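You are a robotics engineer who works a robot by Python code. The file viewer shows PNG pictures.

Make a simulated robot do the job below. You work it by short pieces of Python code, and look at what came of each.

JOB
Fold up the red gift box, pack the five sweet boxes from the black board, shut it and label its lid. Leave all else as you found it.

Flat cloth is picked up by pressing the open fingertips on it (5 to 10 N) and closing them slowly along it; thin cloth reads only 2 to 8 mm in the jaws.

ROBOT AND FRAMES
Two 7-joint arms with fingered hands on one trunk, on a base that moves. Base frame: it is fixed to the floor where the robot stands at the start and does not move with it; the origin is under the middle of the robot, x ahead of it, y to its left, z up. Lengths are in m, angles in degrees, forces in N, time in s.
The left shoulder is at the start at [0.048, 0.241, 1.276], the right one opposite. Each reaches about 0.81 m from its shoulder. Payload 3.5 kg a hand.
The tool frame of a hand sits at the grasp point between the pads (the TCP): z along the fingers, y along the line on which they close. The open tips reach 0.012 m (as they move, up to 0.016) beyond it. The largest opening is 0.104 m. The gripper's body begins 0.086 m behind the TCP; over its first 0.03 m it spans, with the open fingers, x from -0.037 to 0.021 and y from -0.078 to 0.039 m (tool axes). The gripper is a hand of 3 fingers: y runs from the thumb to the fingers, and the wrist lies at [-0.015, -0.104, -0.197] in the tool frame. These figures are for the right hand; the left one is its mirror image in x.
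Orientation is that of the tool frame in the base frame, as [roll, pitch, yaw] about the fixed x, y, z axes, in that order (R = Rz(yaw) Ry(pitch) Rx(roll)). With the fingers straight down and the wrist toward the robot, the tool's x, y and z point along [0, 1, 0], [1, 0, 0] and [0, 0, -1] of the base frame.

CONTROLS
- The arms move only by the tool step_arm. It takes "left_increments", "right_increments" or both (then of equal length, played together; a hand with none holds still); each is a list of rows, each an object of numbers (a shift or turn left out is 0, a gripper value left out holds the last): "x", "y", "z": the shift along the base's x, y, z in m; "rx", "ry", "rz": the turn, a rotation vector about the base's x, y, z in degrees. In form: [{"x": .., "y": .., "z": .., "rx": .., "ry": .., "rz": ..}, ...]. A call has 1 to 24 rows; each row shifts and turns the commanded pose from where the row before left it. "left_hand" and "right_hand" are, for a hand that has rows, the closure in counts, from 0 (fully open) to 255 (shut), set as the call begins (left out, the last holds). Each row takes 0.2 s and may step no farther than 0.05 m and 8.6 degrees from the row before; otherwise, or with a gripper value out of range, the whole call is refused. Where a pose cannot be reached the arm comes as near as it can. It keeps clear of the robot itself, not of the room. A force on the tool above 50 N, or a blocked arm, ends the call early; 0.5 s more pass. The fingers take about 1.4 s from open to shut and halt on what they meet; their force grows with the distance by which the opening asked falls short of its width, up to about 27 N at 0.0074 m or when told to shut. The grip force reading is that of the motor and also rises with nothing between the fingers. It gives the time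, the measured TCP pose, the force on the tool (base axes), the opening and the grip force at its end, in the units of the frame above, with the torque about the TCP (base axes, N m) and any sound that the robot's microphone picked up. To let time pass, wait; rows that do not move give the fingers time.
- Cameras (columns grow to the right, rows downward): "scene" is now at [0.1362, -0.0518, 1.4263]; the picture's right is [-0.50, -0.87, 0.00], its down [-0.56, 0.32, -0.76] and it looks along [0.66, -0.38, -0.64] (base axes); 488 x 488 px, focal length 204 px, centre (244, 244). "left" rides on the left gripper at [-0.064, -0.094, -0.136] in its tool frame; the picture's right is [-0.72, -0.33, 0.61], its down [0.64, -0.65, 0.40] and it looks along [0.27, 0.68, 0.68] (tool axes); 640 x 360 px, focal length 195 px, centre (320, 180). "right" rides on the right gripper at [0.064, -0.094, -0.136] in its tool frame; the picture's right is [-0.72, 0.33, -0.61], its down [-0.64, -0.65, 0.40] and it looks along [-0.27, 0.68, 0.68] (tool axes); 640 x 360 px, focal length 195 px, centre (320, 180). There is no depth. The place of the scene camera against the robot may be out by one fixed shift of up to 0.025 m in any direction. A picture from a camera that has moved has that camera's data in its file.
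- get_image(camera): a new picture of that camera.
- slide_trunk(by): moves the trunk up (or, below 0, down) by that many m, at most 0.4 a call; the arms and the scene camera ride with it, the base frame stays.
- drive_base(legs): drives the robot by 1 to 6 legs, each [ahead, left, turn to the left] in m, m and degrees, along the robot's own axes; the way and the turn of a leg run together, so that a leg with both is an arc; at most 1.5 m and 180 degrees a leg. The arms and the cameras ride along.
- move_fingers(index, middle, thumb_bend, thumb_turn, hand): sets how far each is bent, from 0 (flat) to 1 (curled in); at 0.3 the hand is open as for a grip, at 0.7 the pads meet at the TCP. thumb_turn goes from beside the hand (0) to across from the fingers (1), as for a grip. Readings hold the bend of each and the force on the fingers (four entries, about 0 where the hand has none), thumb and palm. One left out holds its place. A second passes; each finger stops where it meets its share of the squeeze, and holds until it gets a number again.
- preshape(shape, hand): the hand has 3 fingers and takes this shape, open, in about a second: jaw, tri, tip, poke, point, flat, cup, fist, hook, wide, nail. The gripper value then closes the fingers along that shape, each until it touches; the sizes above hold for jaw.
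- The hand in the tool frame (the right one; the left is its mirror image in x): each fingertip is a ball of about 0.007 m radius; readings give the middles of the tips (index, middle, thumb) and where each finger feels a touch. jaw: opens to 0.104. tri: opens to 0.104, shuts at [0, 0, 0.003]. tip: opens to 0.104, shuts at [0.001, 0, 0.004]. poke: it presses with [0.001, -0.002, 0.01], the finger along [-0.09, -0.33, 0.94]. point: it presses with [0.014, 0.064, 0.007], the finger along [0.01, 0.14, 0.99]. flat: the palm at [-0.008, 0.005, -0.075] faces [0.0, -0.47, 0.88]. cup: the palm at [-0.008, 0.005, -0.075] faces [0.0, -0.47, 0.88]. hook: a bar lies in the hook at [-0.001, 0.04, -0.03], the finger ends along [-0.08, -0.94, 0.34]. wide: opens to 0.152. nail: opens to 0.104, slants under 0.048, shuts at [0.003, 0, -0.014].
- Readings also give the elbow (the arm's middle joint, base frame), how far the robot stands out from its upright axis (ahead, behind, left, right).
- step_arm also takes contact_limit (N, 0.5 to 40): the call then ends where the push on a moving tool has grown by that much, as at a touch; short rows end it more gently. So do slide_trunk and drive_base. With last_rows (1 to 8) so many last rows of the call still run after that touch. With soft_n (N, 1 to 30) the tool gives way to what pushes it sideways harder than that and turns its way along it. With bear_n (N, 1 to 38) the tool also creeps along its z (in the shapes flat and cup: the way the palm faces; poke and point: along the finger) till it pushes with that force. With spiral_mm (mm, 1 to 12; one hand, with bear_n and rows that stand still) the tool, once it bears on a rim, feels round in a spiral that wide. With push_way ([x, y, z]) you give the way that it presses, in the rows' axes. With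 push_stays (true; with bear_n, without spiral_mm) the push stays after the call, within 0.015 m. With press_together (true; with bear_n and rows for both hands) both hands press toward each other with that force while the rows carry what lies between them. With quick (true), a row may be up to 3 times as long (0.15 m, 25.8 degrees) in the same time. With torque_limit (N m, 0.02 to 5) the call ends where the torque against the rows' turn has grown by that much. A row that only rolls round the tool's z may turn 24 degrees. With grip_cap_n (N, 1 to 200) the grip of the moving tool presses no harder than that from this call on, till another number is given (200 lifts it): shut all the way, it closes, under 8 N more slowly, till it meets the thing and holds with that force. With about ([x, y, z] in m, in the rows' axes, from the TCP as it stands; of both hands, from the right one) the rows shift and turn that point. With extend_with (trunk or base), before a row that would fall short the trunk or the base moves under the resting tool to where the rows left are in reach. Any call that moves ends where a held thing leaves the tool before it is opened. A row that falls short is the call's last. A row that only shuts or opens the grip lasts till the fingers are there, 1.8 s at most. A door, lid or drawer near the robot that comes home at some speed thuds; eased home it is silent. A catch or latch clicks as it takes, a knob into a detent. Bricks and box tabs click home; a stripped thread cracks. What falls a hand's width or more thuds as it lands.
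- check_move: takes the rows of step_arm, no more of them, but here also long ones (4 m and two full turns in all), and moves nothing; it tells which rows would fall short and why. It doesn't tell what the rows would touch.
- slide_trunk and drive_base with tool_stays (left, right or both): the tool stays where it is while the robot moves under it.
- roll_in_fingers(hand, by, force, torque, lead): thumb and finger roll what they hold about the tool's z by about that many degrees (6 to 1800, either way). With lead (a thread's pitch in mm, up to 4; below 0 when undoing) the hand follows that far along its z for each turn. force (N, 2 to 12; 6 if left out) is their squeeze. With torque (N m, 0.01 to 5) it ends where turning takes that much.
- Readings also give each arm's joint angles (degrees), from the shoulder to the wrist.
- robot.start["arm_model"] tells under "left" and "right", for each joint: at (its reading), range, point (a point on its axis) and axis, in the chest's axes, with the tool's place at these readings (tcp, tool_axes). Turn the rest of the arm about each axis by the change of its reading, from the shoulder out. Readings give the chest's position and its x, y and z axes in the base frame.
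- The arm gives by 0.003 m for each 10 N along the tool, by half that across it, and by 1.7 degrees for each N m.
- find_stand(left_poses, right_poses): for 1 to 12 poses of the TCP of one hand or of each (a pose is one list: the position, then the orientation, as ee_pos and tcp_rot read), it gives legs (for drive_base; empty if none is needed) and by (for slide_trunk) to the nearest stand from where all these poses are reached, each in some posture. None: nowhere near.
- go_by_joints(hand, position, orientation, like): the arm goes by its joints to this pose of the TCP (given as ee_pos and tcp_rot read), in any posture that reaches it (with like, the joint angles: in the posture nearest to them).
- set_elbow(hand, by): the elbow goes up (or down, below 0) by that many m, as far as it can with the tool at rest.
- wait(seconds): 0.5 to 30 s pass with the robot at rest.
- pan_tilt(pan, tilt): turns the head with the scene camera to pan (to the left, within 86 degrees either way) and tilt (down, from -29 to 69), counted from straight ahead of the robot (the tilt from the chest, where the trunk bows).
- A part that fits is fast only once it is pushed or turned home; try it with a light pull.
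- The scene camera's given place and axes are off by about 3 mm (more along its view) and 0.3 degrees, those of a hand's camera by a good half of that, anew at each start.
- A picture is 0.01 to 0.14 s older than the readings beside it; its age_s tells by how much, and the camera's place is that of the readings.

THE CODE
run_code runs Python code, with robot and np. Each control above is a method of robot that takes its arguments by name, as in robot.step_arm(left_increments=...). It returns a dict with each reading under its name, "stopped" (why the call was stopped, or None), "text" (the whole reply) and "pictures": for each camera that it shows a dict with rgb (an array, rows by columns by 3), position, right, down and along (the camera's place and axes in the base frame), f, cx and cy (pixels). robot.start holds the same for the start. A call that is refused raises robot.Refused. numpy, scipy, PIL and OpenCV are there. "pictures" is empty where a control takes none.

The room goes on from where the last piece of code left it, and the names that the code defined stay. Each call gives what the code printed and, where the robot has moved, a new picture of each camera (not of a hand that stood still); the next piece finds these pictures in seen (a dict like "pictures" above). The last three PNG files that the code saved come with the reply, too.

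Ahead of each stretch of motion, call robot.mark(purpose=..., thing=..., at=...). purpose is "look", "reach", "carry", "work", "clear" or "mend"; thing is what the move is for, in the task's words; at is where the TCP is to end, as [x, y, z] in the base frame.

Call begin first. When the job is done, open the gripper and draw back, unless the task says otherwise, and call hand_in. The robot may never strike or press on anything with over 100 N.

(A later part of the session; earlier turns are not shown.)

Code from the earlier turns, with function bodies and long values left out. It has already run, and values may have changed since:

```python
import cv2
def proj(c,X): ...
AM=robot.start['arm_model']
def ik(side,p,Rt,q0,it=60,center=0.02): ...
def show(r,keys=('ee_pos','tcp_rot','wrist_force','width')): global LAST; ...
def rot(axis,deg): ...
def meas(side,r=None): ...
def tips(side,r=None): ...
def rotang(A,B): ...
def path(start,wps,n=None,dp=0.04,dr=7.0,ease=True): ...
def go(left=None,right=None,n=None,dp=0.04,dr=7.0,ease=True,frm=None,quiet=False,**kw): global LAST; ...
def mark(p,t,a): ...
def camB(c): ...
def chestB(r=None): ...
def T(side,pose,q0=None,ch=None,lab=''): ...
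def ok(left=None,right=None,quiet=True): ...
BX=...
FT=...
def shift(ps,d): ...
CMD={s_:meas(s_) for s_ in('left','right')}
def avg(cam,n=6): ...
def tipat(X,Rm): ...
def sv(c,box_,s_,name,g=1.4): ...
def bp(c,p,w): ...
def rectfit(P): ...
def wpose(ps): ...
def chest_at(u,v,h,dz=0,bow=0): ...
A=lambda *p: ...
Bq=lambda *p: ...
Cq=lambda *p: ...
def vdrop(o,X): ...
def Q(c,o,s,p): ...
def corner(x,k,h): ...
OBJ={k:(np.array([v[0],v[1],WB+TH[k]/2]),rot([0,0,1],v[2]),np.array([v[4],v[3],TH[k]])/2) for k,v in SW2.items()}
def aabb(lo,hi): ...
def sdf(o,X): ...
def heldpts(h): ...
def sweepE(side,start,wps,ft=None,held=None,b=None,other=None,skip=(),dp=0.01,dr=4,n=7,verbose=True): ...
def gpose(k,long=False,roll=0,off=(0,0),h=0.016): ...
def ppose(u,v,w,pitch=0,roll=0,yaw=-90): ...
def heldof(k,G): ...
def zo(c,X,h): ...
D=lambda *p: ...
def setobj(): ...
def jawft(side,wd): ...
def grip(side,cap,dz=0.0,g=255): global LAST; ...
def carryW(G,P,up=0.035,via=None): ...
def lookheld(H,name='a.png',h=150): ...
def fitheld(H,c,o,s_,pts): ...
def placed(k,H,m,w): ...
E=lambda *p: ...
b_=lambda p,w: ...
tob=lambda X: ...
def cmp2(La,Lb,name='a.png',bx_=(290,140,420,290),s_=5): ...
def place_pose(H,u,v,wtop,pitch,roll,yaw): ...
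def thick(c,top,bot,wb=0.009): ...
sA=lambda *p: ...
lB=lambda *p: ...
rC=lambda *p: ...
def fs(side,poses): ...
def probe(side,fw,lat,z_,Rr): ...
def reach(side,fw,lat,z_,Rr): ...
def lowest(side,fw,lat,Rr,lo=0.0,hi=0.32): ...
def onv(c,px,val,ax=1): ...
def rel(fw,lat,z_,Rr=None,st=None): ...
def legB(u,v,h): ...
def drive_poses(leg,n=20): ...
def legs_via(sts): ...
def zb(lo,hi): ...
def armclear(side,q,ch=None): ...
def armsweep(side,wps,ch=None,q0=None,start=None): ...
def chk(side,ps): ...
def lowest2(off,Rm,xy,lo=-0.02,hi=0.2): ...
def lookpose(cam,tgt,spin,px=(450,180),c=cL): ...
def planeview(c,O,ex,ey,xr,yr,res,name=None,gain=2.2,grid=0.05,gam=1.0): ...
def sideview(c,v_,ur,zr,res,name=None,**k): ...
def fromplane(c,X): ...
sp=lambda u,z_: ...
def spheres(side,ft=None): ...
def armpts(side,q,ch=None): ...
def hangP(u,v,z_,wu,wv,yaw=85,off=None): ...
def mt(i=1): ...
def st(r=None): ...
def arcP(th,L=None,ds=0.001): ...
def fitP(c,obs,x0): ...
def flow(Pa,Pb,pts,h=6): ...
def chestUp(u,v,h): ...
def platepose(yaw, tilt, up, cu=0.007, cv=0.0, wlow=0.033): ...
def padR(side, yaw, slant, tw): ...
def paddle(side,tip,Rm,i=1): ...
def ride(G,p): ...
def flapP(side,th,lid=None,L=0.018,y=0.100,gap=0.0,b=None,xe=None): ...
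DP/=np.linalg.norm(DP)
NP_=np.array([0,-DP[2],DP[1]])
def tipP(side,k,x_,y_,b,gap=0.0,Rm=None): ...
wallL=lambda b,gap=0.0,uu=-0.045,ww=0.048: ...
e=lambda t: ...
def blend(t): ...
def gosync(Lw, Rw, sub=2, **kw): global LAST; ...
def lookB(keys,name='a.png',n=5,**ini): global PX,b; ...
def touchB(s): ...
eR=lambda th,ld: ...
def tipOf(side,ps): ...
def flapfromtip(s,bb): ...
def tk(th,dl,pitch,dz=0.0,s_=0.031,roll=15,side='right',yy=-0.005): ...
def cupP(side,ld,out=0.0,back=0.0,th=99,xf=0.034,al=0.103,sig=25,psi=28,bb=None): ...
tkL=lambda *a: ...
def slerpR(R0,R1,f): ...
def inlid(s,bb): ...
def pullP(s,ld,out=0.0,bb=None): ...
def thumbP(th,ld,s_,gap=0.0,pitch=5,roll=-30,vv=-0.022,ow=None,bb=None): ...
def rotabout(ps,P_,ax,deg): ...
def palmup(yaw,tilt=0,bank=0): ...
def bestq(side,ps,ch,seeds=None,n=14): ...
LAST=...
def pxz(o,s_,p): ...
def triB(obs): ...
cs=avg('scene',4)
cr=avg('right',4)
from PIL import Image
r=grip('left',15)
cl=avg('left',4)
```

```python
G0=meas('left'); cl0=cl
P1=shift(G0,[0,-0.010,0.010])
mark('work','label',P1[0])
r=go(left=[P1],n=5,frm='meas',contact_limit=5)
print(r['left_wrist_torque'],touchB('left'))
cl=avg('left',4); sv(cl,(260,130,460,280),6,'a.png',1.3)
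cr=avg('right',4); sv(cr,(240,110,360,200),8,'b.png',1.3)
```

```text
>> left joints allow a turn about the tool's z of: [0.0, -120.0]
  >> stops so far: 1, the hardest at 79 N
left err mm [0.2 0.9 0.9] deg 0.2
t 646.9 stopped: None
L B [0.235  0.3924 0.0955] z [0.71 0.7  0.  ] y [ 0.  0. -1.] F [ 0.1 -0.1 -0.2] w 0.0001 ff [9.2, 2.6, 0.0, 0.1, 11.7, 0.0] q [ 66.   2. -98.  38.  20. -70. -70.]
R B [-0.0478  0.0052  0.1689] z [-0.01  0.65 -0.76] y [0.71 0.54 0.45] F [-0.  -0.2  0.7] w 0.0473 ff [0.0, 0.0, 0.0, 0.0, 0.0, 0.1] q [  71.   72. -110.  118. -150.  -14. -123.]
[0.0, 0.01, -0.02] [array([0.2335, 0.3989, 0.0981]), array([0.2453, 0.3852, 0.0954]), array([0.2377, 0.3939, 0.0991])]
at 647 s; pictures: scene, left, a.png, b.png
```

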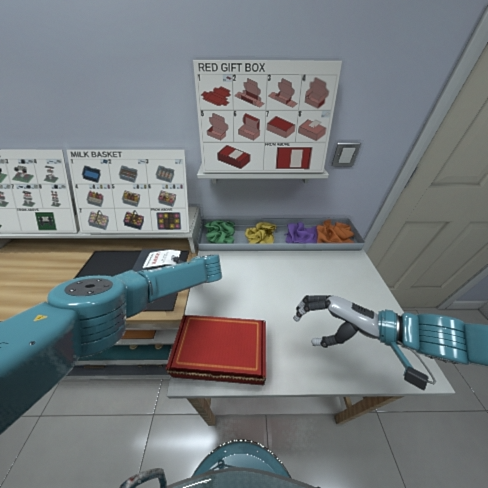

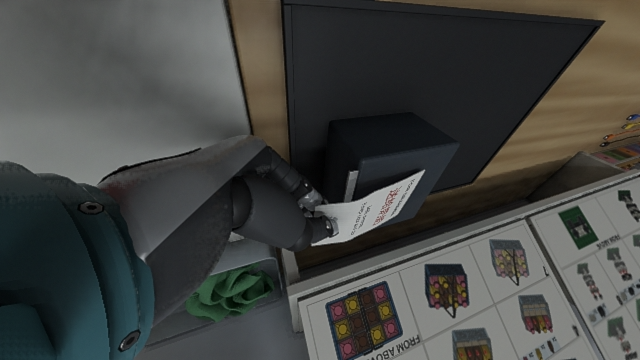

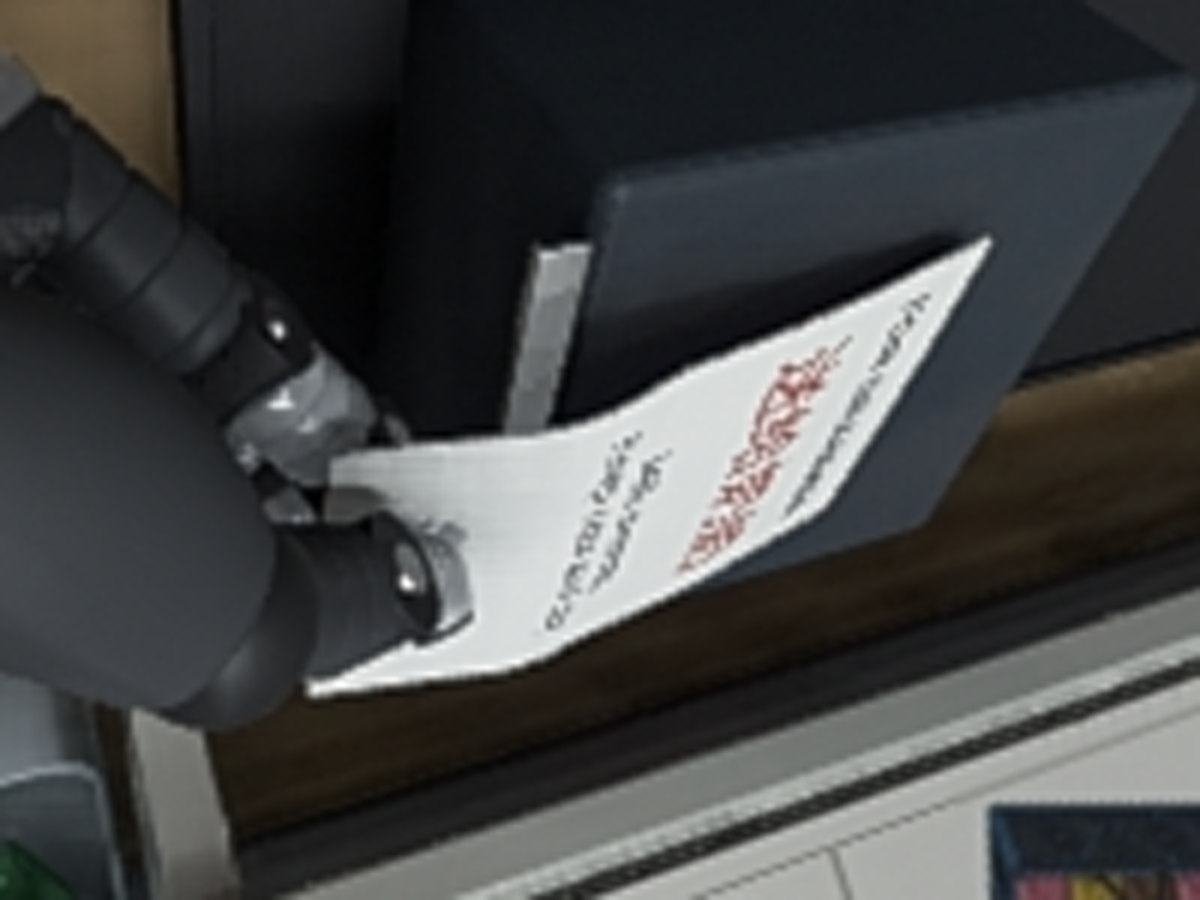

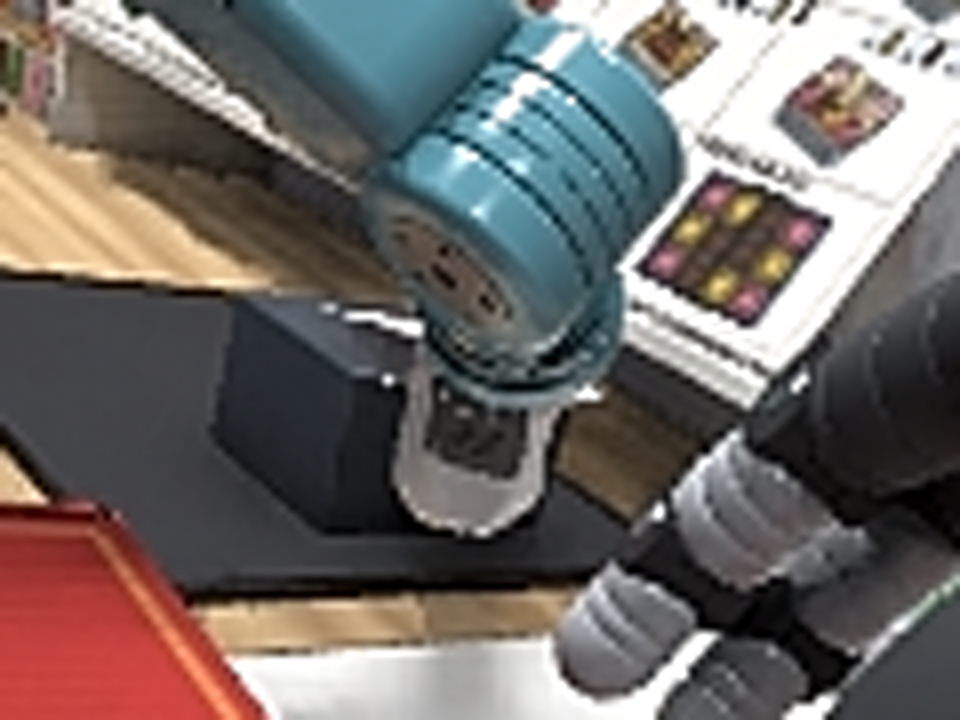

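```python
def ray(c,p):
    cb=camB(c);d=cb['along']+cb['right']*(p[0]-cb['cx'])/cb['f']+cb['down']*(p[1]-cb['cy'])/cb['f'];return cb['position'],d/np.linalg.norm(d)
def onplane(c,p,n,o):
    P,d=ray(c,p);n=np.array(n,float);return P+d*((np.array(o)-P)@n)/(d@n)
print('before')
for p in [(330,420),(1027,268),(862,556),(312,716)]:
    print(p,bp(cl0,pxz((260,130),6,p),0.0848))
print('now near edge (u=.209)')
for p in [(330,460),(435,445),(530,435),(605,415),(690,365),(835,305),(990,237)]:
    print(p,onplane(cl,pxz((260,130),6,p),[1,0,0],[0.209,0,0]))
print('far edge')
for p in [(305,693),(430,690),(520,670),(590,630),(700,580),(826,513)]:
    print(p,onplane(cl,pxz((260,130),6,p),[1,0,0],[0.289,0,0]))
for p in [(990,237),(826,513)]: print(bp(cl,pxz((260,130),6,p),0.083))
print(tips('left'),camB(cl)['position'])
```

```text
before
(330, 420) [0.2086 0.3908 0.0848]
(1027, 268) [0.2081 0.5074 0.0848]
(862, 556) [0.2865 0.5092 0.0848]
(312, 716) [0.2869 0.3913 0.0848]
now near edge (u=.209)
(330, 460) [0.209  0.3796 0.1025]
(435, 445) [0.209  0.3936 0.1038]
(530, 435) [0.209  0.4065 0.1057]
(605, 415) [0.209  0.4181 0.1053]
(690, 365) [0.209  0.4346 0.1   ]
(835, 305) [0.209  0.4636 0.0946]
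(990, 237) [0.209  0.5002 0.0872]
far edge
(305, 693) [0.289  0.3826 0.0909]
(430, 690) [0.289  0.4047 0.097 ]
(520, 670) [0.289  0.4224 0.0982]
(590, 630) [0.289  0.4392 0.0944]
(700, 580) [0.289  0.4662 0.0906]
(826, 513) [0.289  0.502  0.0835]
[0.2136 0.5063 0.083 ]
[0.2899 0.5028 0.083 ]
[[0.2333 0.3994 0.095 ]
 [0.2448 0.3868 0.0912]
 [0.2374 0.3942 0.104 ]] [0.0931 0.3446 0.1928]
at 647 s; pictures: none, as the robot has not moved
```

```python
G1=CMD['left']
P2=(G1[0]+[0,-0.012,0.03],G1[1]); P3=(G1[0]+[-0.02,-0.035,0.075],palmup(36))
T('left',P3)
print(ok(left=[P2,P3]))
mark('carry','label',P3[0])
r=go(left=[P2,P3],n=8)
print(r['left_wrist_torque'],touchB('left'))
cl=avg('left',4); sv(cl,(260,110,460,280),6,'a.png',1.3)
cr=avg('right',4); sv(cr,(230,80,380,200),8,'b.png',1.3)
cs=avg('scene',4); sv(cs,(110,200,260,300),8,'c.png',1.0)
```

```text
[ 69.  14. -91.  71.  16. -86. -75.] e 0.0 0.0 margin 29 elbow [-0.09  0.45  0.35] wrist [0.06 0.24 0.27]
True
  >> left joints allow a turn about the tool's z of: [40.0, -160.0]
  >> stops so far: 1, the hardest at 79 N
left err mm [1.  0.3 1.4] deg 0.1
t 648.9 stopped: None
L B [0.2158 0.3568 0.171 ] z [0.81 0.59 0.  ] y [ 0.  0. -1.] F [-0.4  0.6  0.1] w 0.0001 ff [8.9, 3.2, 0.1, 0.1, 12.0, 0.1] q [ 74.  14. -98.  72.  22. -85. -71.]
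R B [-0.0477  0.0052  0.1688] z [-0.01  0.65 -0.76] y [0.71 0.54 0.45] F [-0.1 -0.5 -0.2] w 0.0473 ff [0.1, 0.0, 0.0, 0.0, 0.1, 0.0] q [  71.   73. -110.  118. -150.  -14. -123.]
[0.0, -0.02, 0.01] [array([0.2144, 0.3638, 0.174 ]), array([0.2256, 0.3491, 0.171 ]), array([0.2177, 0.3598, 0.1739])]
at 649 s; pictures: scene, left, a.png, b.png, c.png
```

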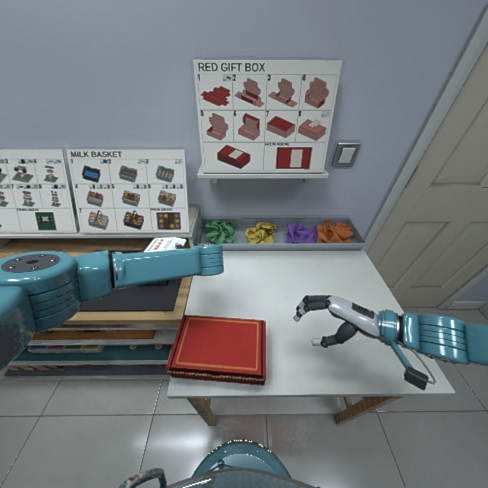

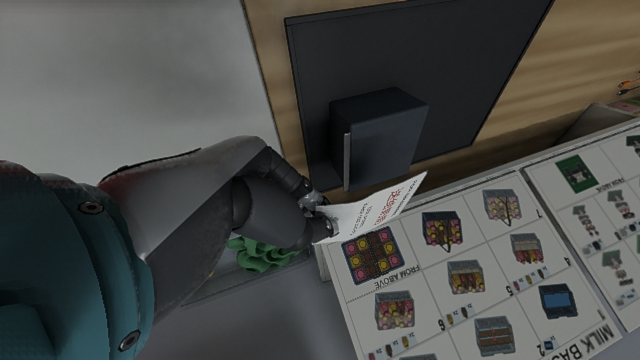

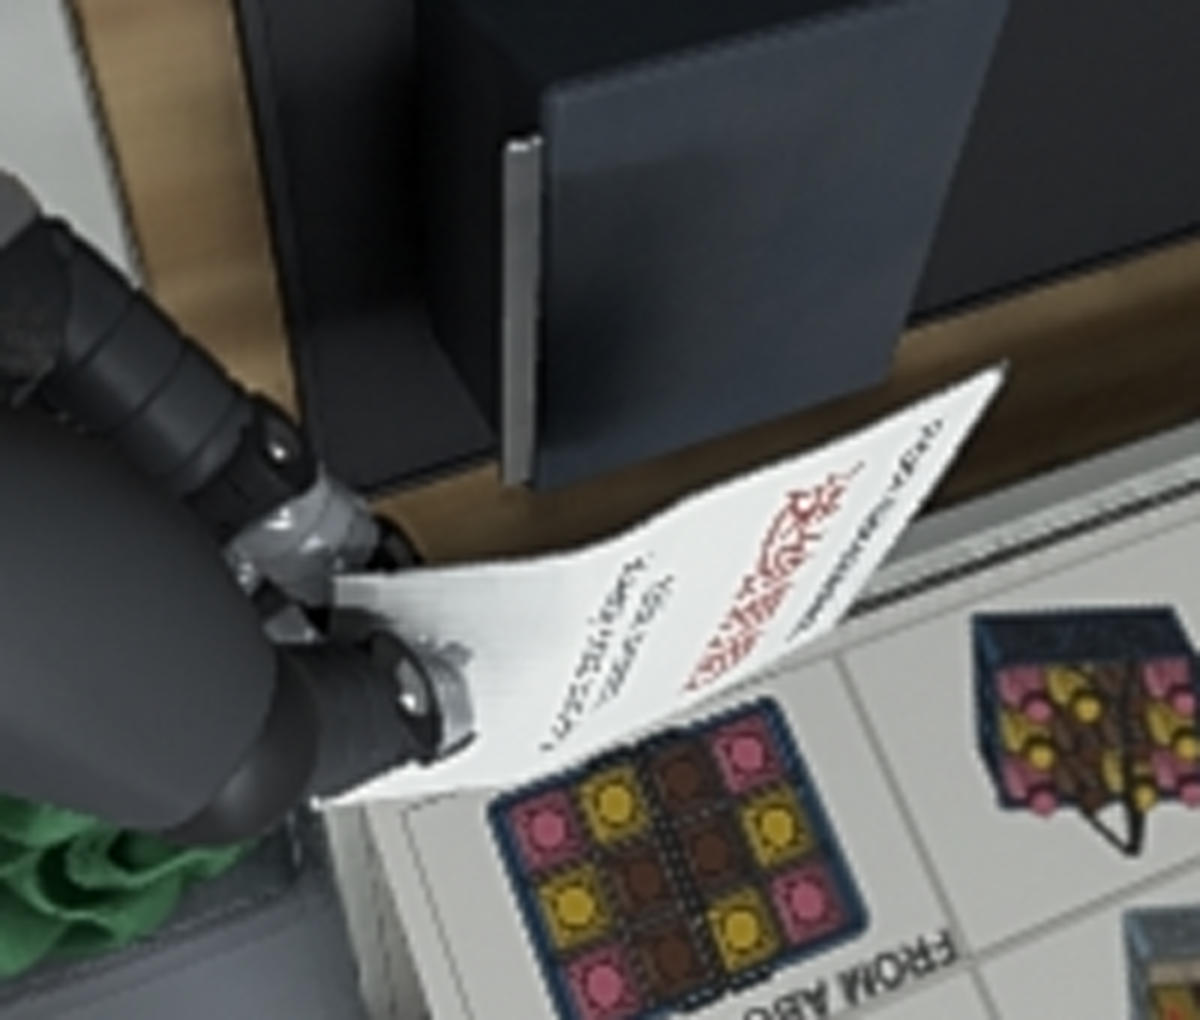

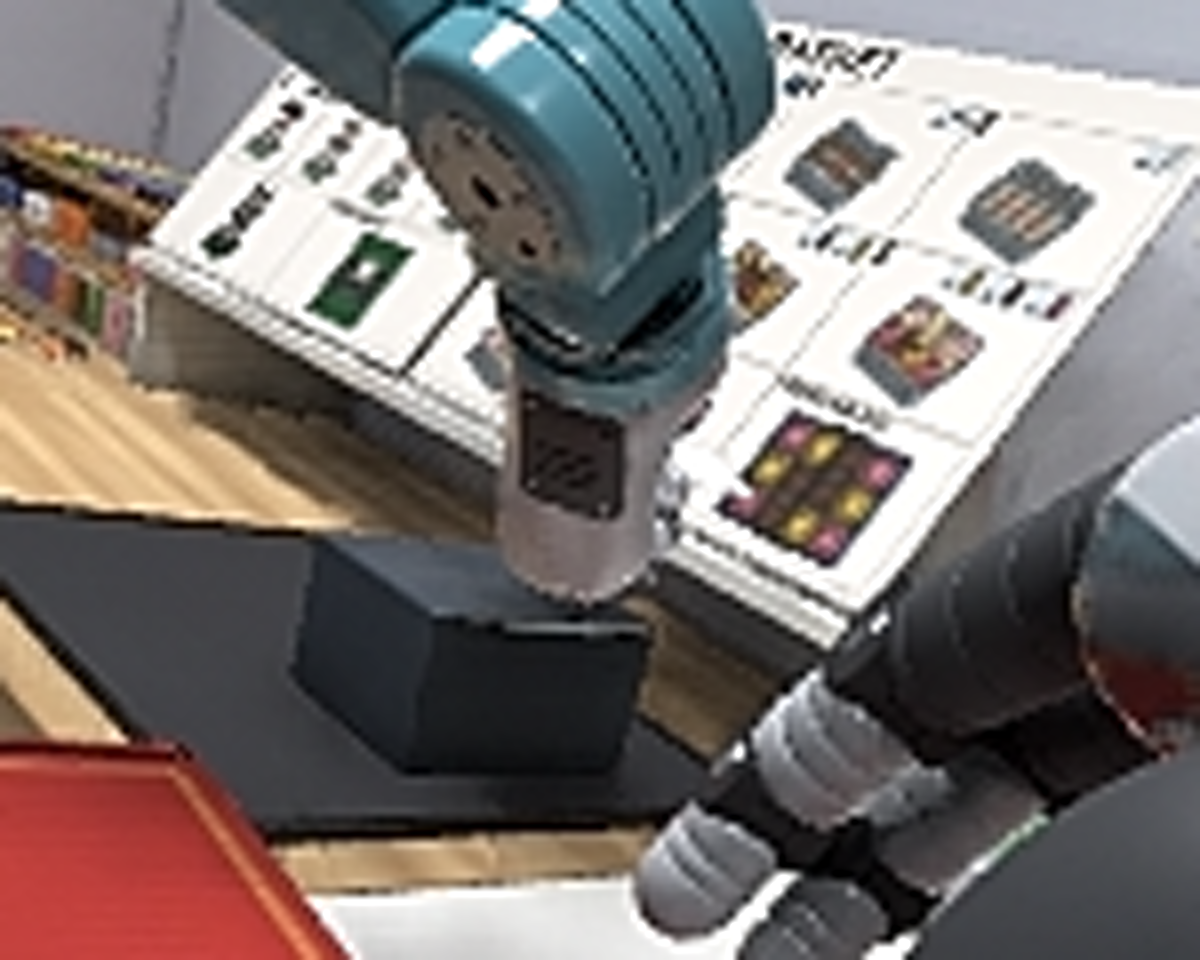

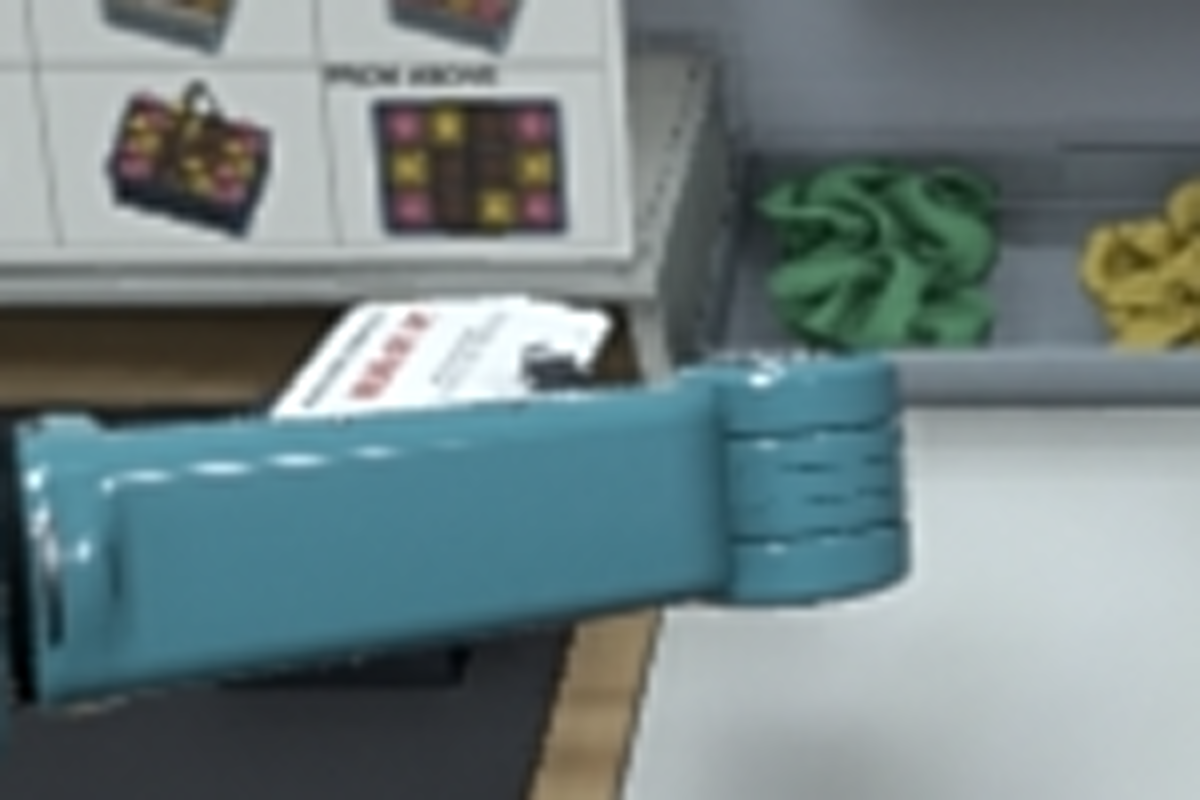

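```python
from scipy.optimize import least_squares
LW,LL=0.080,0.120
def labelpts(x,ss,ts,nseg=6):
    # x: P0(3), yaw,pitch,roll (deg), bends ; ss along the length, ts across (left positive)
    R0=rot([0,0,1],x[3])@rot([0,1,0],x[4])@rot([1,0,0],x[5]);L=LL/nseg
    a=np.r_[0,np.cumsum(x[6:6+nseg-1])];a=np.radians(a)
    kn=np.vstack([[0,0],np.cumsum(np.c_[np.cos(a),-np.sin(a)]*L,0)]);sk=np.arange(nseg+1)*L
    ss=np.atleast_1d(ss);ts=np.atleast_1d(ts)*np.ones(len(ss))
    return np.array(x[:3])+np.c_[np.interp(ss,sk,kn[:,0]),ts,np.interp(ss,sk,kn[:,1])]@R0.T
def fitlabel(x0,cams,nseg=6,reg=0.03):
    S=np.linspace(0,LL,241)
    def res(x):
        o=[]
        for c,org,sc,cor,eL,eR,wt in cams:
            cb=camB(c)
            for (s,t),p in cor: o+=list(wt*(proj(cb,labelpts(x,s,t,nseg))[0]-pxz(org,sc,p)))
            for t,E in((LW/2,eL),(-LW/2,eR)):
                Q=proj(cb,labelpts(x,S,t,nseg))
                for p in E:
                    q=np.array(pxz(org,sc,p));i=np.linalg.norm(Q-q,axis=1).argmin();i=min(max(i,1),239);d=Q[i+1]-Q[i-1];d/=np.linalg.norm(d)
                    o.append(wt*((q-Q[i])[0]*d[1]-(q-Q[i])[1]*d[0]))
        return np.r_[o,reg*np.array(x[6:])]
    f=least_squares(res,x0,x_scale=np.r_[[0.001]*3,[1]*(len(x0)-3)]);return f.x,f.fun
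G=meas('left');clH=cl;csH=cs
camsL=[(cl,(260,110),6,[((0,LW/2),(332,577)),((LL,LW/2),(1008,362)),((LL,-LW/2),(835,632)),((0,-LW/2),(310,806))],
        [(420,568),(500,560),(580,552),(640,523),(690,495),(780,460),(860,428),(940,392)],[(400,798),(490,782),(560,755),(690,700),(770,662)],1.0),
       (cs,(110,200),8,[((LL,-LW/2),(355,302)),((0,-LW/2),(615,318))],[],[(450,299),(525,297),(570,305)],1.0)]
for ns in(6,8):
    x0=np.r_[G[0]+[0.013,-0.013,0.002],82,-8,5,np.zeros(ns-1)]
    x,f=fitlabel(x0,camsL,ns);print(ns,x.round(4),'rms',np.sqrt((f**2).mean()).round(2),f.round(1))
    if ns==6: XL=x
print(G[0]);print(labelpts(XL,np.arange(7)*0.02,0))
def ovl(c,org,sc,size,x,name,g=1.3,ns=6):
    im=cv2.resize(np.clip(c['rgb'][org[1]:org[1]+size[1],org[0]:org[0]+size[0]]*g,0,255).astype(np.uint8),None,fx=sc,fy=sc,interpolation=cv2.INTER_CUBIC);cb=camB(c)
    sk=np.arange(ns+1)*LL/ns
    A=(proj(cb,labelpts(x,sk,LW/2,ns))+0.5-org)*sc;B=(proj(cb,labelpts(x,sk,-LW/2,ns))+0.5-org)*sc
    for P in(A,B): cv2.polylines(im,[P.astype(np.int32)],False,(0,255,0),1)
    for a,b in zip(A,B): cv2.line(im,tuple(a.astype(int)),tuple(b.astype(int)),(0,160,255),1)
    Image.fromarray(im).save(name)
ovl(cl,(260,110),6,(200,170),XL,'a.png');ovl(cs,(110,200),8,(150,100),XL,'b.png',1.0)
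```

```text
6 [  0.2351   0.3465   0.1674  83.563  -12.0618   6.5916   4.664   22.8845 -13.412    6.6354  -0.7429] rms 0.81 [-0.8 -0.6  0.4  0.8  0.3 -1.5  1.3  0.5 -0.3 -0.3 -0.9  0.2 -0.1  0.1  0.6  0.8  0.5  0.8  0.1 -0.6 -1.   2.   0.3  2.1 -0.9  0.   0.2  1.   0.1
  0.7 -0.4  0.2 -0. ]
8 [  0.2349   0.3465   0.1675  83.4882 -11.5421   6.5595  -0.8274  16.2153  10.8357 -13.1047   6.0116   1.4441  -1.6865] rms 0.8 [-0.6 -0.7  0.6  0.9  0.3 -1.5  1.3  0.5 -0.4 -0.  -1.2  0.1 -0.   0.4  0.5  0.7  0.4  0.9  0.1 -0.8 -1.   2.   0.3  2.1 -0.9 -0.   0.2  1.1 -0.
  0.5  0.3 -0.4  0.2  0.  -0.1]
[0.2158 0.3568 0.171 ]
[[0.2351 0.3465 0.1674]
 [0.2373 0.3659 0.1715]
 [0.2393 0.3856 0.1741]
 [0.2404 0.4049 0.1689]
 [0.2421 0.4248 0.1682]
 [0.2435 0.4445 0.1652]
 [0.245  0.4643 0.1625]]
at 649 s; pictures: a.png, b.png
```

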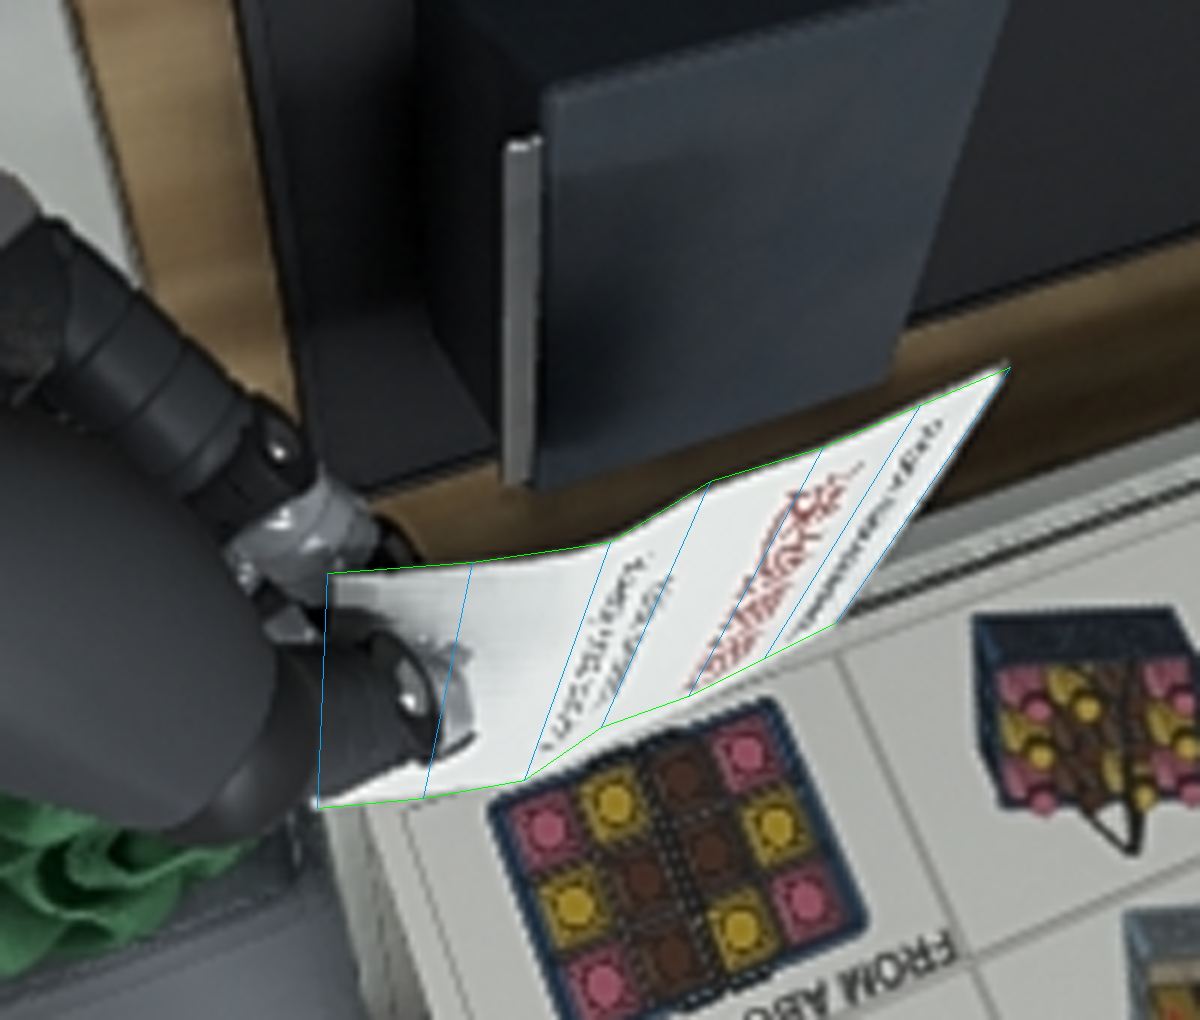

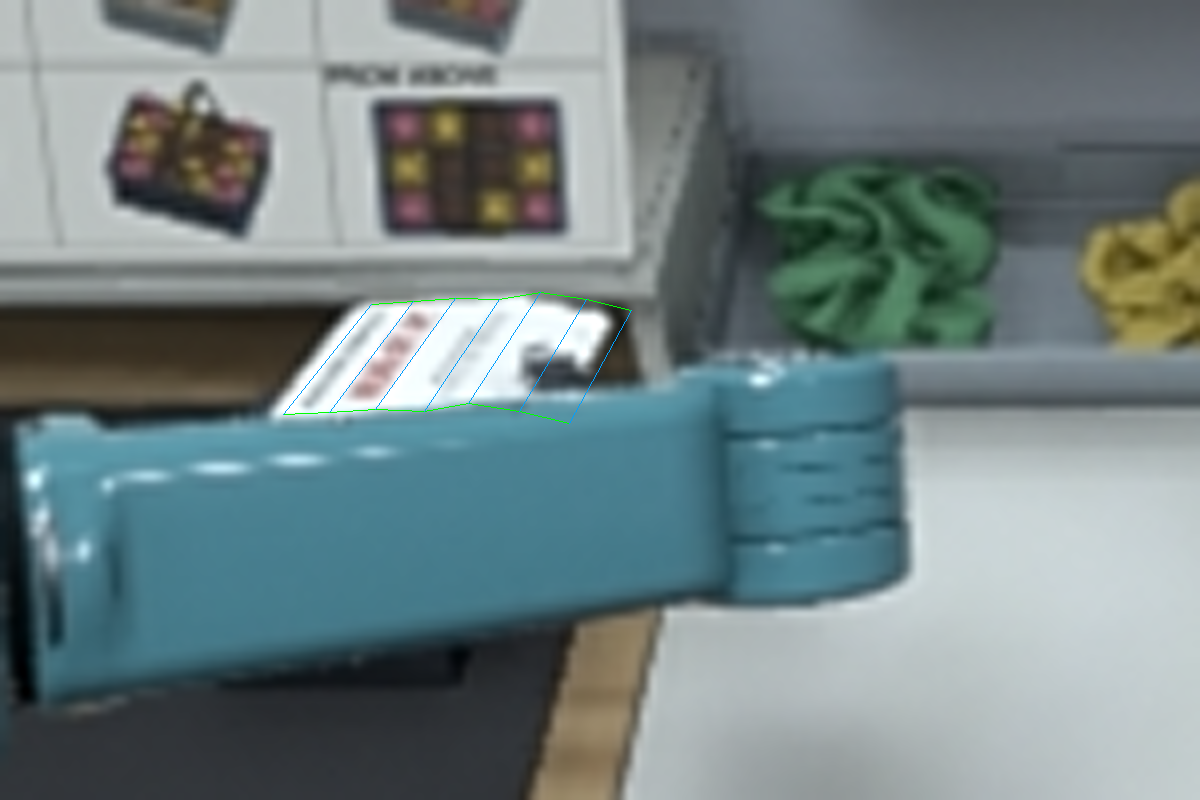

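```python
print(FT['flatR'],DP,NP_,AM['right']['range'],AM['left']['range'])
print(BX)
def labframe(x):
    R0=rot([0,0,1],x[3])@rot([0,1,0],x[4])@rot([1,0,0],x[5]);a=labelpts(x,0,0)[0];b=labelpts(x,LL,0)[0]
    ex=(b-a)/np.linalg.norm(b-a);ey=R0[:,1];return b,np.c_[ex,ey,np.cross(ex,ey)]   # origin: middle of the far edge; x along the chord
fo,fR=labframe(XL); LH=(G[1].T@(fo-G[0]),G[1].T@fR); print(LH)
LIDC=np.array([-0.038,0.210]);LYAW=-4.0;WL=0.071
def lidpt(a,b,w=WL): return np.r_[LIDC+rot([0,0,1],LYAW)[:2,:2]@[a,b],w]
def placepose(pitch,dw=0.0,a=0.060,b=-0.0195,yaw=None):
    Rl=rot([0,0,1],LYAW if yaw is None else yaw)@rot([0,1,0],pitch);Rh=Rl@LH[1].T
    return (lidpt(a,b,WL+dw)-Rh@LH[0],Rh)
for p in(10,13,16,20,24):
    ps=placepose(p);print(p,ps[0].round(4),ps[1][:,2].round(2),ps[1][:,1].round(2));T('left',ps)
    sweepE('left',ps,[],ft=jawft('left',0.0),n=3)
    sweepE('left',ps,[(ps[0]-0.04*ps[1][:,2],ps[1])],ft=jawft('left',0.008),n=3)
```

```text
[[0.0124, 0.0958, -0.0239], [-0.0106, 0.1065, -0.0192], [0.0408, 0.0574, -0.0471]] [0.     0.7469 0.6649] [ 0.     -0.6649  0.7469] [[-66.0, 170.0], [-23.0, 147.0], [-147.0, 147.0], [2.0, 144.0], [-164.0, 164.0], [-115.0, 115.0], [-172.0, 172.0]] [[-66.0, 170.0], [-23.0, 147.0], [-147.0, 147.0], [2.0, 144.0], [-164.0, 164.0], [-115.0, 115.0], [-172.0, 172.0]]
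{'u': -0.0405, 'v': 0.2135, 'w': 0.0028, 'yaw': -4.0, 'roll': 0, 'pitch': 0, 'F': 85, 'B': 85.6, 'FL': 90, 'FR': 90, 'BL': 90, 'BR': 90, 'lid': 94.4, 'DL': 91, 'DR': 91, 'T': 84, 'OL': 90, 'SL': 90, 'IL': 90, 'OR': 90, 'SR': 90, 'IR': 90}
(array([-0.0699,  0.0085,  0.0867]), array([[-0.7571, -0.652 ,  0.042 ],
       [ 0.0416, -0.1123, -0.9928],
       [ 0.652 , -0.7499,  0.1121]]))
10 [-0.0856  0.2143  0.0917] [ 0.61 -0.79 -0.  ] [-0.14 -0.1  -0.98]
 [  50.   52. -108.  124.  -21.  -28.  -99.] e 0.0 0.0 margin 20 elbow [-0.22  0.62  0.33] wrist [-0.19  0.38  0.19]
[(-12, 'F', 'index0', '1/1'), (-2, 'T', 'index2', '1/1'), (-2, 'lid', 'index2', '1/1')]
[(-12, 'F', 'index0', '1/5'), (-4, 'lid', 'index2', '1/5'), (-3, 'T', 'index2', '1/5')]
13 [-0.0844  0.2142  0.0974] [ 0.61 -0.79 -0.04] [-0.19 -0.1  -0.98]
 [  53.   52. -109.  125.  -13.  -28. -102.] e 0.0 0.0 margin 19 elbow [-0.22  0.62  0.34] wrist [-0.18  0.38  0.21]
[(-11, 'F', 'index0', '1/1'), (3, 'lid', 'index2', '1/1'), (4, 'T', 'index2', '1/1')]
[(-12, 'F', 'index0', '1/5'), (1, 'T', 'index2', '1/5'), (1, 'lid', 'index2', '1/5')]
16 [-0.0829  0.2141  0.1029] [ 0.6  -0.79 -0.07] [-0.24 -0.1  -0.97]
 [  56.   52. -110.  126.   -6.  -28. -104.] e 0.0 0.0 margin 18 elbow [-0.21  0.62  0.34] wrist [-0.18  0.38  0.22]
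[(-4, 'F', 'index0', '1/1'), (8, 'lid', 'index2', '1/1'), (9, 'T', 'index1', '1/1')]
[(-5, 'F', 'index0', '1/5'), (6, 'T', 'index2', '1/5'), (6, 'lid', 'index2', '1/5')]
20 [-0.0804  0.2139  0.1102] [ 0.6  -0.79 -0.12] [-0.31 -0.09 -0.95]
 [  61.   52. -112.  128.    4.  -28. -108.] e 0.0 0.0 margin 16 elbow [-0.2   0.62  0.36] wrist [-0.17  0.38  0.23]
[(4, 'F', 'index0', '1/1'), (15, 'lid', 'index1', '1/1'), (16, 'T', 'index1', '1/1')]
[(4, 'F', 'index0', '1/5'), (13, 'lid', 'index2', '1/5'), (14, 'T', 'index1', '1/5')]
24 [-0.0774  0.2137  0.1172] [ 0.59 -0.79 -0.16] [-0.37 -0.09 -0.92]
 [  65.   52. -113.  128.   15.  -27. -112.] e 0.0 0.0 margin 16 elbow [-0.19  0.62  0.37] wrist [-0.15  0.38  0.25]
[(13, 'F', 'index0', '1/1'), (22, 'lid', 'index1', '1/1'), (23, 'T', 'index1', '1/1')]
[(13, 'F', 'index0', '1/5'), (20, 'lid', 'index1', '1/5'), (21, 'T', 'index1', '1/5')]
at 649 s; pictures: none, as the robot has not moved
```

```python
FR_=np.array(FT['flatR']);tt=FR_[0]-FR_[1];print('tip spacing',np.linalg.norm(tt))
def pressR(yawtt,slant):
    # orientation with the index-middle tip line level; yawtt = heading of (middle-index); slant about that line
    e1=-tt/np.linalg.norm(tt);e2=DP-e1*(DP@e1);e2/=np.linalg.norm(e2);Mt=np.c_[e1,e2,np.cross(e1,e2)]
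    a=np.radians(yawtt);b1=np.array([np.cos(a),np.sin(a),0]);h=np.array([-np.sin(a),np.cos(a),0]);b2=h*np.cos(np.radians(slant))-np.array([0,0,1.])*np.sin(np.radians(slant))
    return np.c_[b1,b2,np.cross(b1,b2)]@Mt.T
def pressP(mid,Rm): return (np.array(mid)-Rm@(FR_[0]+FR_[1])/2,Rm)
cur=meas('right')
for yw in(-4,-20,-35):
  for sl in(15,25,35,45):
    Rm=pressR(yw,sl);print('yaw',yw,'slant',sl,'d',(Rm@DP).round(2),'n',(Rm@NP_).round(2),'turn',round(rotang(Rm,cur[1])))
    q=None
    for a in(0.04,-0.04):
        ps=pressP(lidpt(a,-0.0195,WL+0.007),Rm)
        cp_,C=chestB();q=LAST['right_joint angles']
        for p in path(cur,[ps],dp=0.03,dr=6,ease=False): q,e,er,el=ik('right',C.T@(p[0]-cp_),C.T@p[1],q,it=30)
        T('right',ps,q)
    sweepE('right',ps,[],ft=FT['flatR'],n=3,skip=('label',))
```

```text
tip spacing 0.025798837183098
yaw -4 slant 15 d [ 0.49  0.84 -0.23] n [-0.15 -0.18 -0.97] turn 27
 [  29.   41.  -75.   98. -157.    3. -163.] e 0.0 0.0 margin 7 elbow [-0.26 -0.26  0.26] wrist [-0.13 -0.04  0.14]
 [   8.   42.  -62.  109. -164.    8. -170.] e 0.0 0.0 margin 0 elbow [-0.33 -0.27  0.24] wrist [-0.21 -0.03  0.14]
[(-1, 'lid', 'middletip', '1/1'), (1, 'T', 'indextip', '1/1'), (8, 'F', 'palm', '1/1')]
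yaw -4 slant 25 d [ 0.49  0.79 -0.38] n [-0.16 -0.35 -0.92] turn 33
 [  33.   43.  -77.  107. -162.   20. -159.] e 0.0 0.0 margin 2 elbow [-0.24 -0.27  0.27] wrist [-0.13 -0.03  0.18]
 [   7.   42.  -59.  118. -164.   27. -172.] e 0.003 1.8 margin 0 elbow [-0.34 -0.26  0.24] wrist [-0.21 -0.02  0.18]
[(-1, 'lid', 'middletip', '1/1'), (1, 'T', 'indextip', '1/1'), (16, 'F', 'thumbtip', '1/1')]
yaw -4 slant 35 d [ 0.48  0.71 -0.52] n [-0.18 -0.5  -0.85] turn 41
 [  44.   43.  -86.  113. -164.   35. -152.] e 0.0 0.0 margin 0 elbow [-0.21 -0.27  0.3 ] wrist [-0.13 -0.01  0.21]
 [  10.   40.  -59.  125. -164.   45. -172.] e 0.012 4.2 margin 0 elbow [-0.32 -0.26  0.23] wrist [-0.21 -0.    0.21]
[(-1, 'lid', 'middletip', '1/1'), (1, 'T', 'indextip', '1/1'), (18, 'F', 'indextip', '1/1')]
yaw -4 slant 45 d [ 0.47  0.61 -0.64] n [-0.18 -0.64 -0.75] turn 50
 [  61.   39. -101.  117. -161.   48. -143.] e 0.0 0.0 margin 3 elbow [-0.16 -0.25  0.34] wrist [-0.13  0.02  0.25]
 [  38.   41.  -86.  129. -164.   61. -151.] e 0.028 8.0 margin 0 elbow [-0.23 -0.26  0.27] wrist [-0.21  0.03  0.25]
[(-1, 'lid', 'middletip', '1/1'), (1, 'T', 'indextip', '1/1'), (18, 'F', 'indextip', '1/1')]
yaw -20 slant 15 d [ 0.7   0.67 -0.23] n [-0.2  -0.13 -0.97] turn 27
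 [  -3.   25.  -42.  106. -164.   18. -172.] e 0.01 7.7 margin 0 elbow [-0.38 -0.19  0.2 ] wrist [-0.19  0.01  0.14]
 [ -19.   24.  -38.  114. -164.   16. -172.] e 0.023 19.0 margin 0 elbow [-0.46 -0.19  0.21] wrist [-0.27  0.01  0.14]
[(-1, 'lid', 'middletip', '1/1'), (1, 'T', 'indextip', '1/1'), (15, 'F', 'middle0', '1/1')]
yaw -20 slant 25 d [ 0.68  0.62 -0.38] n [-0.25 -0.29 -0.92] turn 33
 [  -2.   24.  -41.  114. -164.   36. -172.] e 0.025 11.5 margin 0 elbow [-0.37 -0.19  0.2 ] wrist [-0.18  0.02  0.18]
 [ -19.   22.  -38.  123. -164.   36. -172.] e 0.05 23.7 margin 0 elbow [-0.46 -0.18  0.21] wrist [-0.26  0.02  0.18]
[(-1, 'lid', 'middletip', '1/1'), (1, 'T', 'indextip', '1/1'), (19, 'F', 'index2', '1/1')]
yaw -20 slant 35 d [ 0.66  0.55 -0.52] n [-0.31 -0.43 -0.85] turn 40
 [   9.   29.  -52.  120. -164.   54. -164.] e 0.047 13.6 margin 0 elbow [-0.32 -0.21  0.21] wrist [-0.18  0.04  0.21]
 [ -14.   22.  -43.  131. -164.   57. -172.] e 0.082 25.4 margin 0 elbow [-0.43 -0.18  0.2 ] wrist [-0.26  0.04  0.21]
[(-1, 'lid', 'middletip', '1/1'), (1, 'T', 'indextip', '1/1'), (19, 'F', 'indextip', '1/1')]
yaw -20 slant 45 d [ 0.62  0.45 -0.64] n [-0.35 -0.56 -0.75] turn 48
 [  66.   31. -111.  122. -164.   66. -114.] e 0.028 7.9 margin 0 elbow [-0.13 -0.21  0.34] wrist [-0.17  0.06  0.25]
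 [  88.    3. -146.  131. -164.   79.  -68.] e 0.037 10.0 margin 0 elbow [-0.07 -0.08  0.42] wrist [-0.25  0.07  0.25]
[(-1, 'lid', 'middletip', '1/1'), (1, 'T', 'indextip', '1/1'), (19, 'F', 'indextip', '1/1')]
yaw -35 slant 15 d [ 0.85  0.47 -0.23] n [-0.22 -0.08 -0.97] turn 35
 [ -20.    3.  -27.  109. -164.   22. -172.] e 0.043 29.9 margin 0 elbow [-0.46 -0.08  0.19] wrist [-0.23  0.06  0.14]
 [ -34.    2.  -27.  114. -164.   15. -172.] e 0.044 37.7 margin 0 elbow [-0.53 -0.08  0.23] wrist [-0.31  0.07  0.14]
[(-1, 'lid', 'middletip', '1/1'), (0, 'T', 'indextip', '1/1'), (13, 'F', 'middle0', '1/1')]
yaw -35 slant 25 d [ 0.82  0.42 -0.38] n [-0.32 -0.21 -0.92] turn 39
 [ -18.    3.  -30.  119. -164.   43. -172.] e 0.084 33.4 margin 0 elbow [-0.46 -0.08  0.19] wrist [-0.22  0.07  0.18]
 [ -34.    0.  -30.  126. -164.   37. -172.] e 0.093 43.4 margin 0 elbow [-0.53 -0.07  0.23] wrist [-0.3   0.08  0.18]
[(-1, 'lid', 'middletip', '1/1'), (0, 'T', 'indextip', '1/1'), (19, 'F', 'index2', '1/1')]
yaw -35 slant 35 d [ 0.78  0.36 -0.52] n [-0.41 -0.34 -0.85] turn 44
 [  88.   -2. -147.  119. -164.   79.  -49.] e 0.03 10.0 margin 0 elbow [-0.07 -0.06  0.42] wrist [-0.21  0.09  0.21]
 [ -28.    6.  -39.  137. -164.   62. -172.] e 0.152 44.1 margin 0 elbow [-0.51 -0.1   0.21] wrist [-0.29  0.09  0.21]
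[(-1, 'lid', 'middletip', '1/1'), (0, 'T', 'indextip', '1/1'), (20, 'F', 'index2', '1/1')]
yaw -35 slant 45 d [ 0.72  0.28 -0.64] n [-0.49 -0.45 -0.75] turn 51
 [  81.   11. -130.  120. -164.   79.  -78.] e 0.003 0.7 margin 0 elbow [-0.08 -0.12  0.39] wrist [-0.2   0.11  0.25]
 [  80.   -2. -138.  127. -163.   93.  -62.] e 0.0 0.0 margin 1 elbow [-0.08 -0.05  0.38] wrist [-0.28  0.12  0.25]
[(-1, 'lid', 'middletip', '1/1'), (0, 'T', 'indextip', '1/1'), (20, 'F', 'indextip', '1/1')]
at 649 s; pictures: none, as the robot has not moved
```

```python
for yw in(10,20,30):
  for sl in(20,30):
    Rm=pressR(yw,sl);print('yaw',yw,'slant',sl,'d',(Rm@DP).round(2),'n',(Rm@NP_).round(2),'turn',round(rotang(Rm,cur[1])))
    for a in(0.045,-0.045):
        ps=pressP(lidpt(a,-0.0195,WL+0.007),Rm)
        cp_,C=chestB();q=LAST['right_joint angles']
        for p in path(cur,[ps],dp=0.03,dr=6,ease=False): q,e,er,el=ik('right',C.T@(p[0]-cp_),C.T@p[1],q,it=30)
        T('right',ps,q)
    sweepE('right',ps,[],ft=FT['flatR'],n=4,skip=('label','lid'))
PL=placepose(23);HV=placepose(23,0.035)
Gc=CMD['left']
M1=(np.array([0.10,0.27,0.175]),slerpR(Gc[1],HV[1],0.40) if True else None)
M2=(np.array([-0.03,0.225,0.165]),slerpR(Gc[1],HV[1],0.82))
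wl=[M1,M2,HV]
OBJ.pop('label',None)
hl=(LH[0]-LH[1][:,0]*0.06,LH[1],np.array([0.06,0.04,0.004]))
sweepE('left',Gc,wl,ft=jawft('left',0),held=hl,other=(cur,jawft('right',0.047)))
armsweep('left',wl);print(ok(left=wl))
```

```text
yaw 10 slant 20 d [ 0.28  0.91 -0.31] n [-0.09 -0.3  -0.95] turn 36
 [  63.   39. -112.   91. -148.   -9. -156.] e 0.0 0.0 margin 16 elbow [-0.16 -0.25  0.34] wrist [-0.07 -0.06  0.16]
 [  42.   47.  -94.  107. -157.    3. -164.] e 0.0 0.0 margin 7 elbow [-0.23 -0.28  0.3 ] wrist [-0.16 -0.05  0.16]
[(3, 'T', 'indextip', '1/1'), (6, 'F', 'thumb1', '1/1'), (8, 'OR', 'thumb1', '1/1'), (9, 'FR', 'thumb1', '1/1')]
yaw 10 slant 30 d [ 0.29  0.84 -0.45] n [-0.06 -0.45 -0.89] turn 43
 [  68.   40. -113.  100. -149.    6. -156.] e 0.0 0.0 margin 15 elbow [-0.15 -0.26  0.36] wrist [-0.07 -0.04  0.2 ]
 [  46.   48.  -95.  116. -160.   20. -161.] e 0.0 0.0 margin 4 elbow [-0.22 -0.29  0.31] wrist [-0.16 -0.04  0.2 ]
[(3, 'T', 'indextip', '1/1'), (14, 'F', 'indextip', '1/1'), (20, 'OR', 'thumb1', '1/1'), (21, 'SR', 'thumb1', '1/1')]
yaw 20 slant 20 d [ 0.11  0.94 -0.31] n [-0.04 -0.31 -0.95] turn 43
 [  75.   31. -129.   81. -149.  -25. -149.] e 0.0 0.0 margin 15 elbow [-0.11 -0.22  0.37] wrist [-0.02 -0.07  0.16]
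 [  64.   42. -118.  100. -152.  -10. -159.] e 0.0 0.0 margin 12 elbow [-0.16 -0.26  0.34] wrist [-0.11 -0.06  0.16]
[(1, 'OR', 'thumb1', '1/1'), (1, 'SR', 'thumb1', '1/1'), (3, 'F', 'thumb1', '1/1'), (3, 'T', 'indextip', '1/1')]
yaw 20 slant 30 d [ 0.14  0.88 -0.45] n [ 0.02 -0.46 -0.89] turn 49
 [  83.   31. -132.   91. -147.  -11. -150.] e 0.0 0.0 margin 15 elbow [-0.1  -0.22  0.41] wrist [-0.03 -0.05  0.2 ]
 [  68.   43. -118.  109. -153.    6. -160.] e 0.0 0.0 margin 11 elbow [-0.16 -0.27  0.36] wrist [-0.12 -0.05  0.2 ]
[(3, 'T', 'indextip', '1/1'), (12, 'F', 'thumb2', '1/1'), (14, 'SR', 'thumb1', '1/1'), (15, 'IR', 'thumb1', '1/1')]
yaw 30 slant 20 d [-0.05  0.95 -0.31] n [ 0.02 -0.31 -0.95] turn 51
 [  79.   22. -137.   68. -153.  -40. -142.] e 0.0 0.0 margin 10 elbow [-0.09 -0.18  0.38] wrist [ 0.02 -0.07  0.16]
 [  76.   33. -132.   91. -153.  -23. -153.] e 0.0 0.0 margin 11 elbow [-0.12 -0.23  0.38] wrist [-0.07 -0.06  0.16]
[(1, 'SR', 'thumb1', '1/1'), (2, 'IR', 'thumb1', '1/1'), (2, 'OR', 'thumb1', '1/1'), (2, 'T', 'indextip', '1/1')]
yaw 30 slant 30 d [-0.02  0.89 -0.45] n [ 0.1  -0.45 -0.89] turn 56
 [  87.   23. -141.   80. -152.  -27. -143.] e 0.0 0.0 margin 6 elbow [-0.08 -0.18  0.42] wrist [ 0.01 -0.06  0.2 ]
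 [  82.   33. -134.  101. -151.   -9. -156.] e 0.0 0.0 margin 13 elbow [-0.11 -0.23  0.4 ] wrist [-0.08 -0.05  0.2 ]
[(2, 'T', 'indextip', '1/1'), (10, 'F', 'thumbtip', '1/1'), (12, 'SR', 'thumb1', '1/1'), (13, 'IR', 'thumb1', '1/1')]
[(31, 'lid', 'held', '35/35'), (35, 'B', 'held', '34/35'), (36, 'DR', 'held', '35/35'), (43, 'F', 'index0', '35/35'), (54, 'T', 'index0', '35/35'), (56, 'DL', 'index0', '33/35'), (56, 'IR', 'held', '35/35')]
left arm [(164, 'lid', 25), (165, 'B', 25), (173, 'DL', 25)] q end [  61.   56. -103.  134.   24.  -32. -122.] emax 0.0
True
at 649 s; pictures: scene
```

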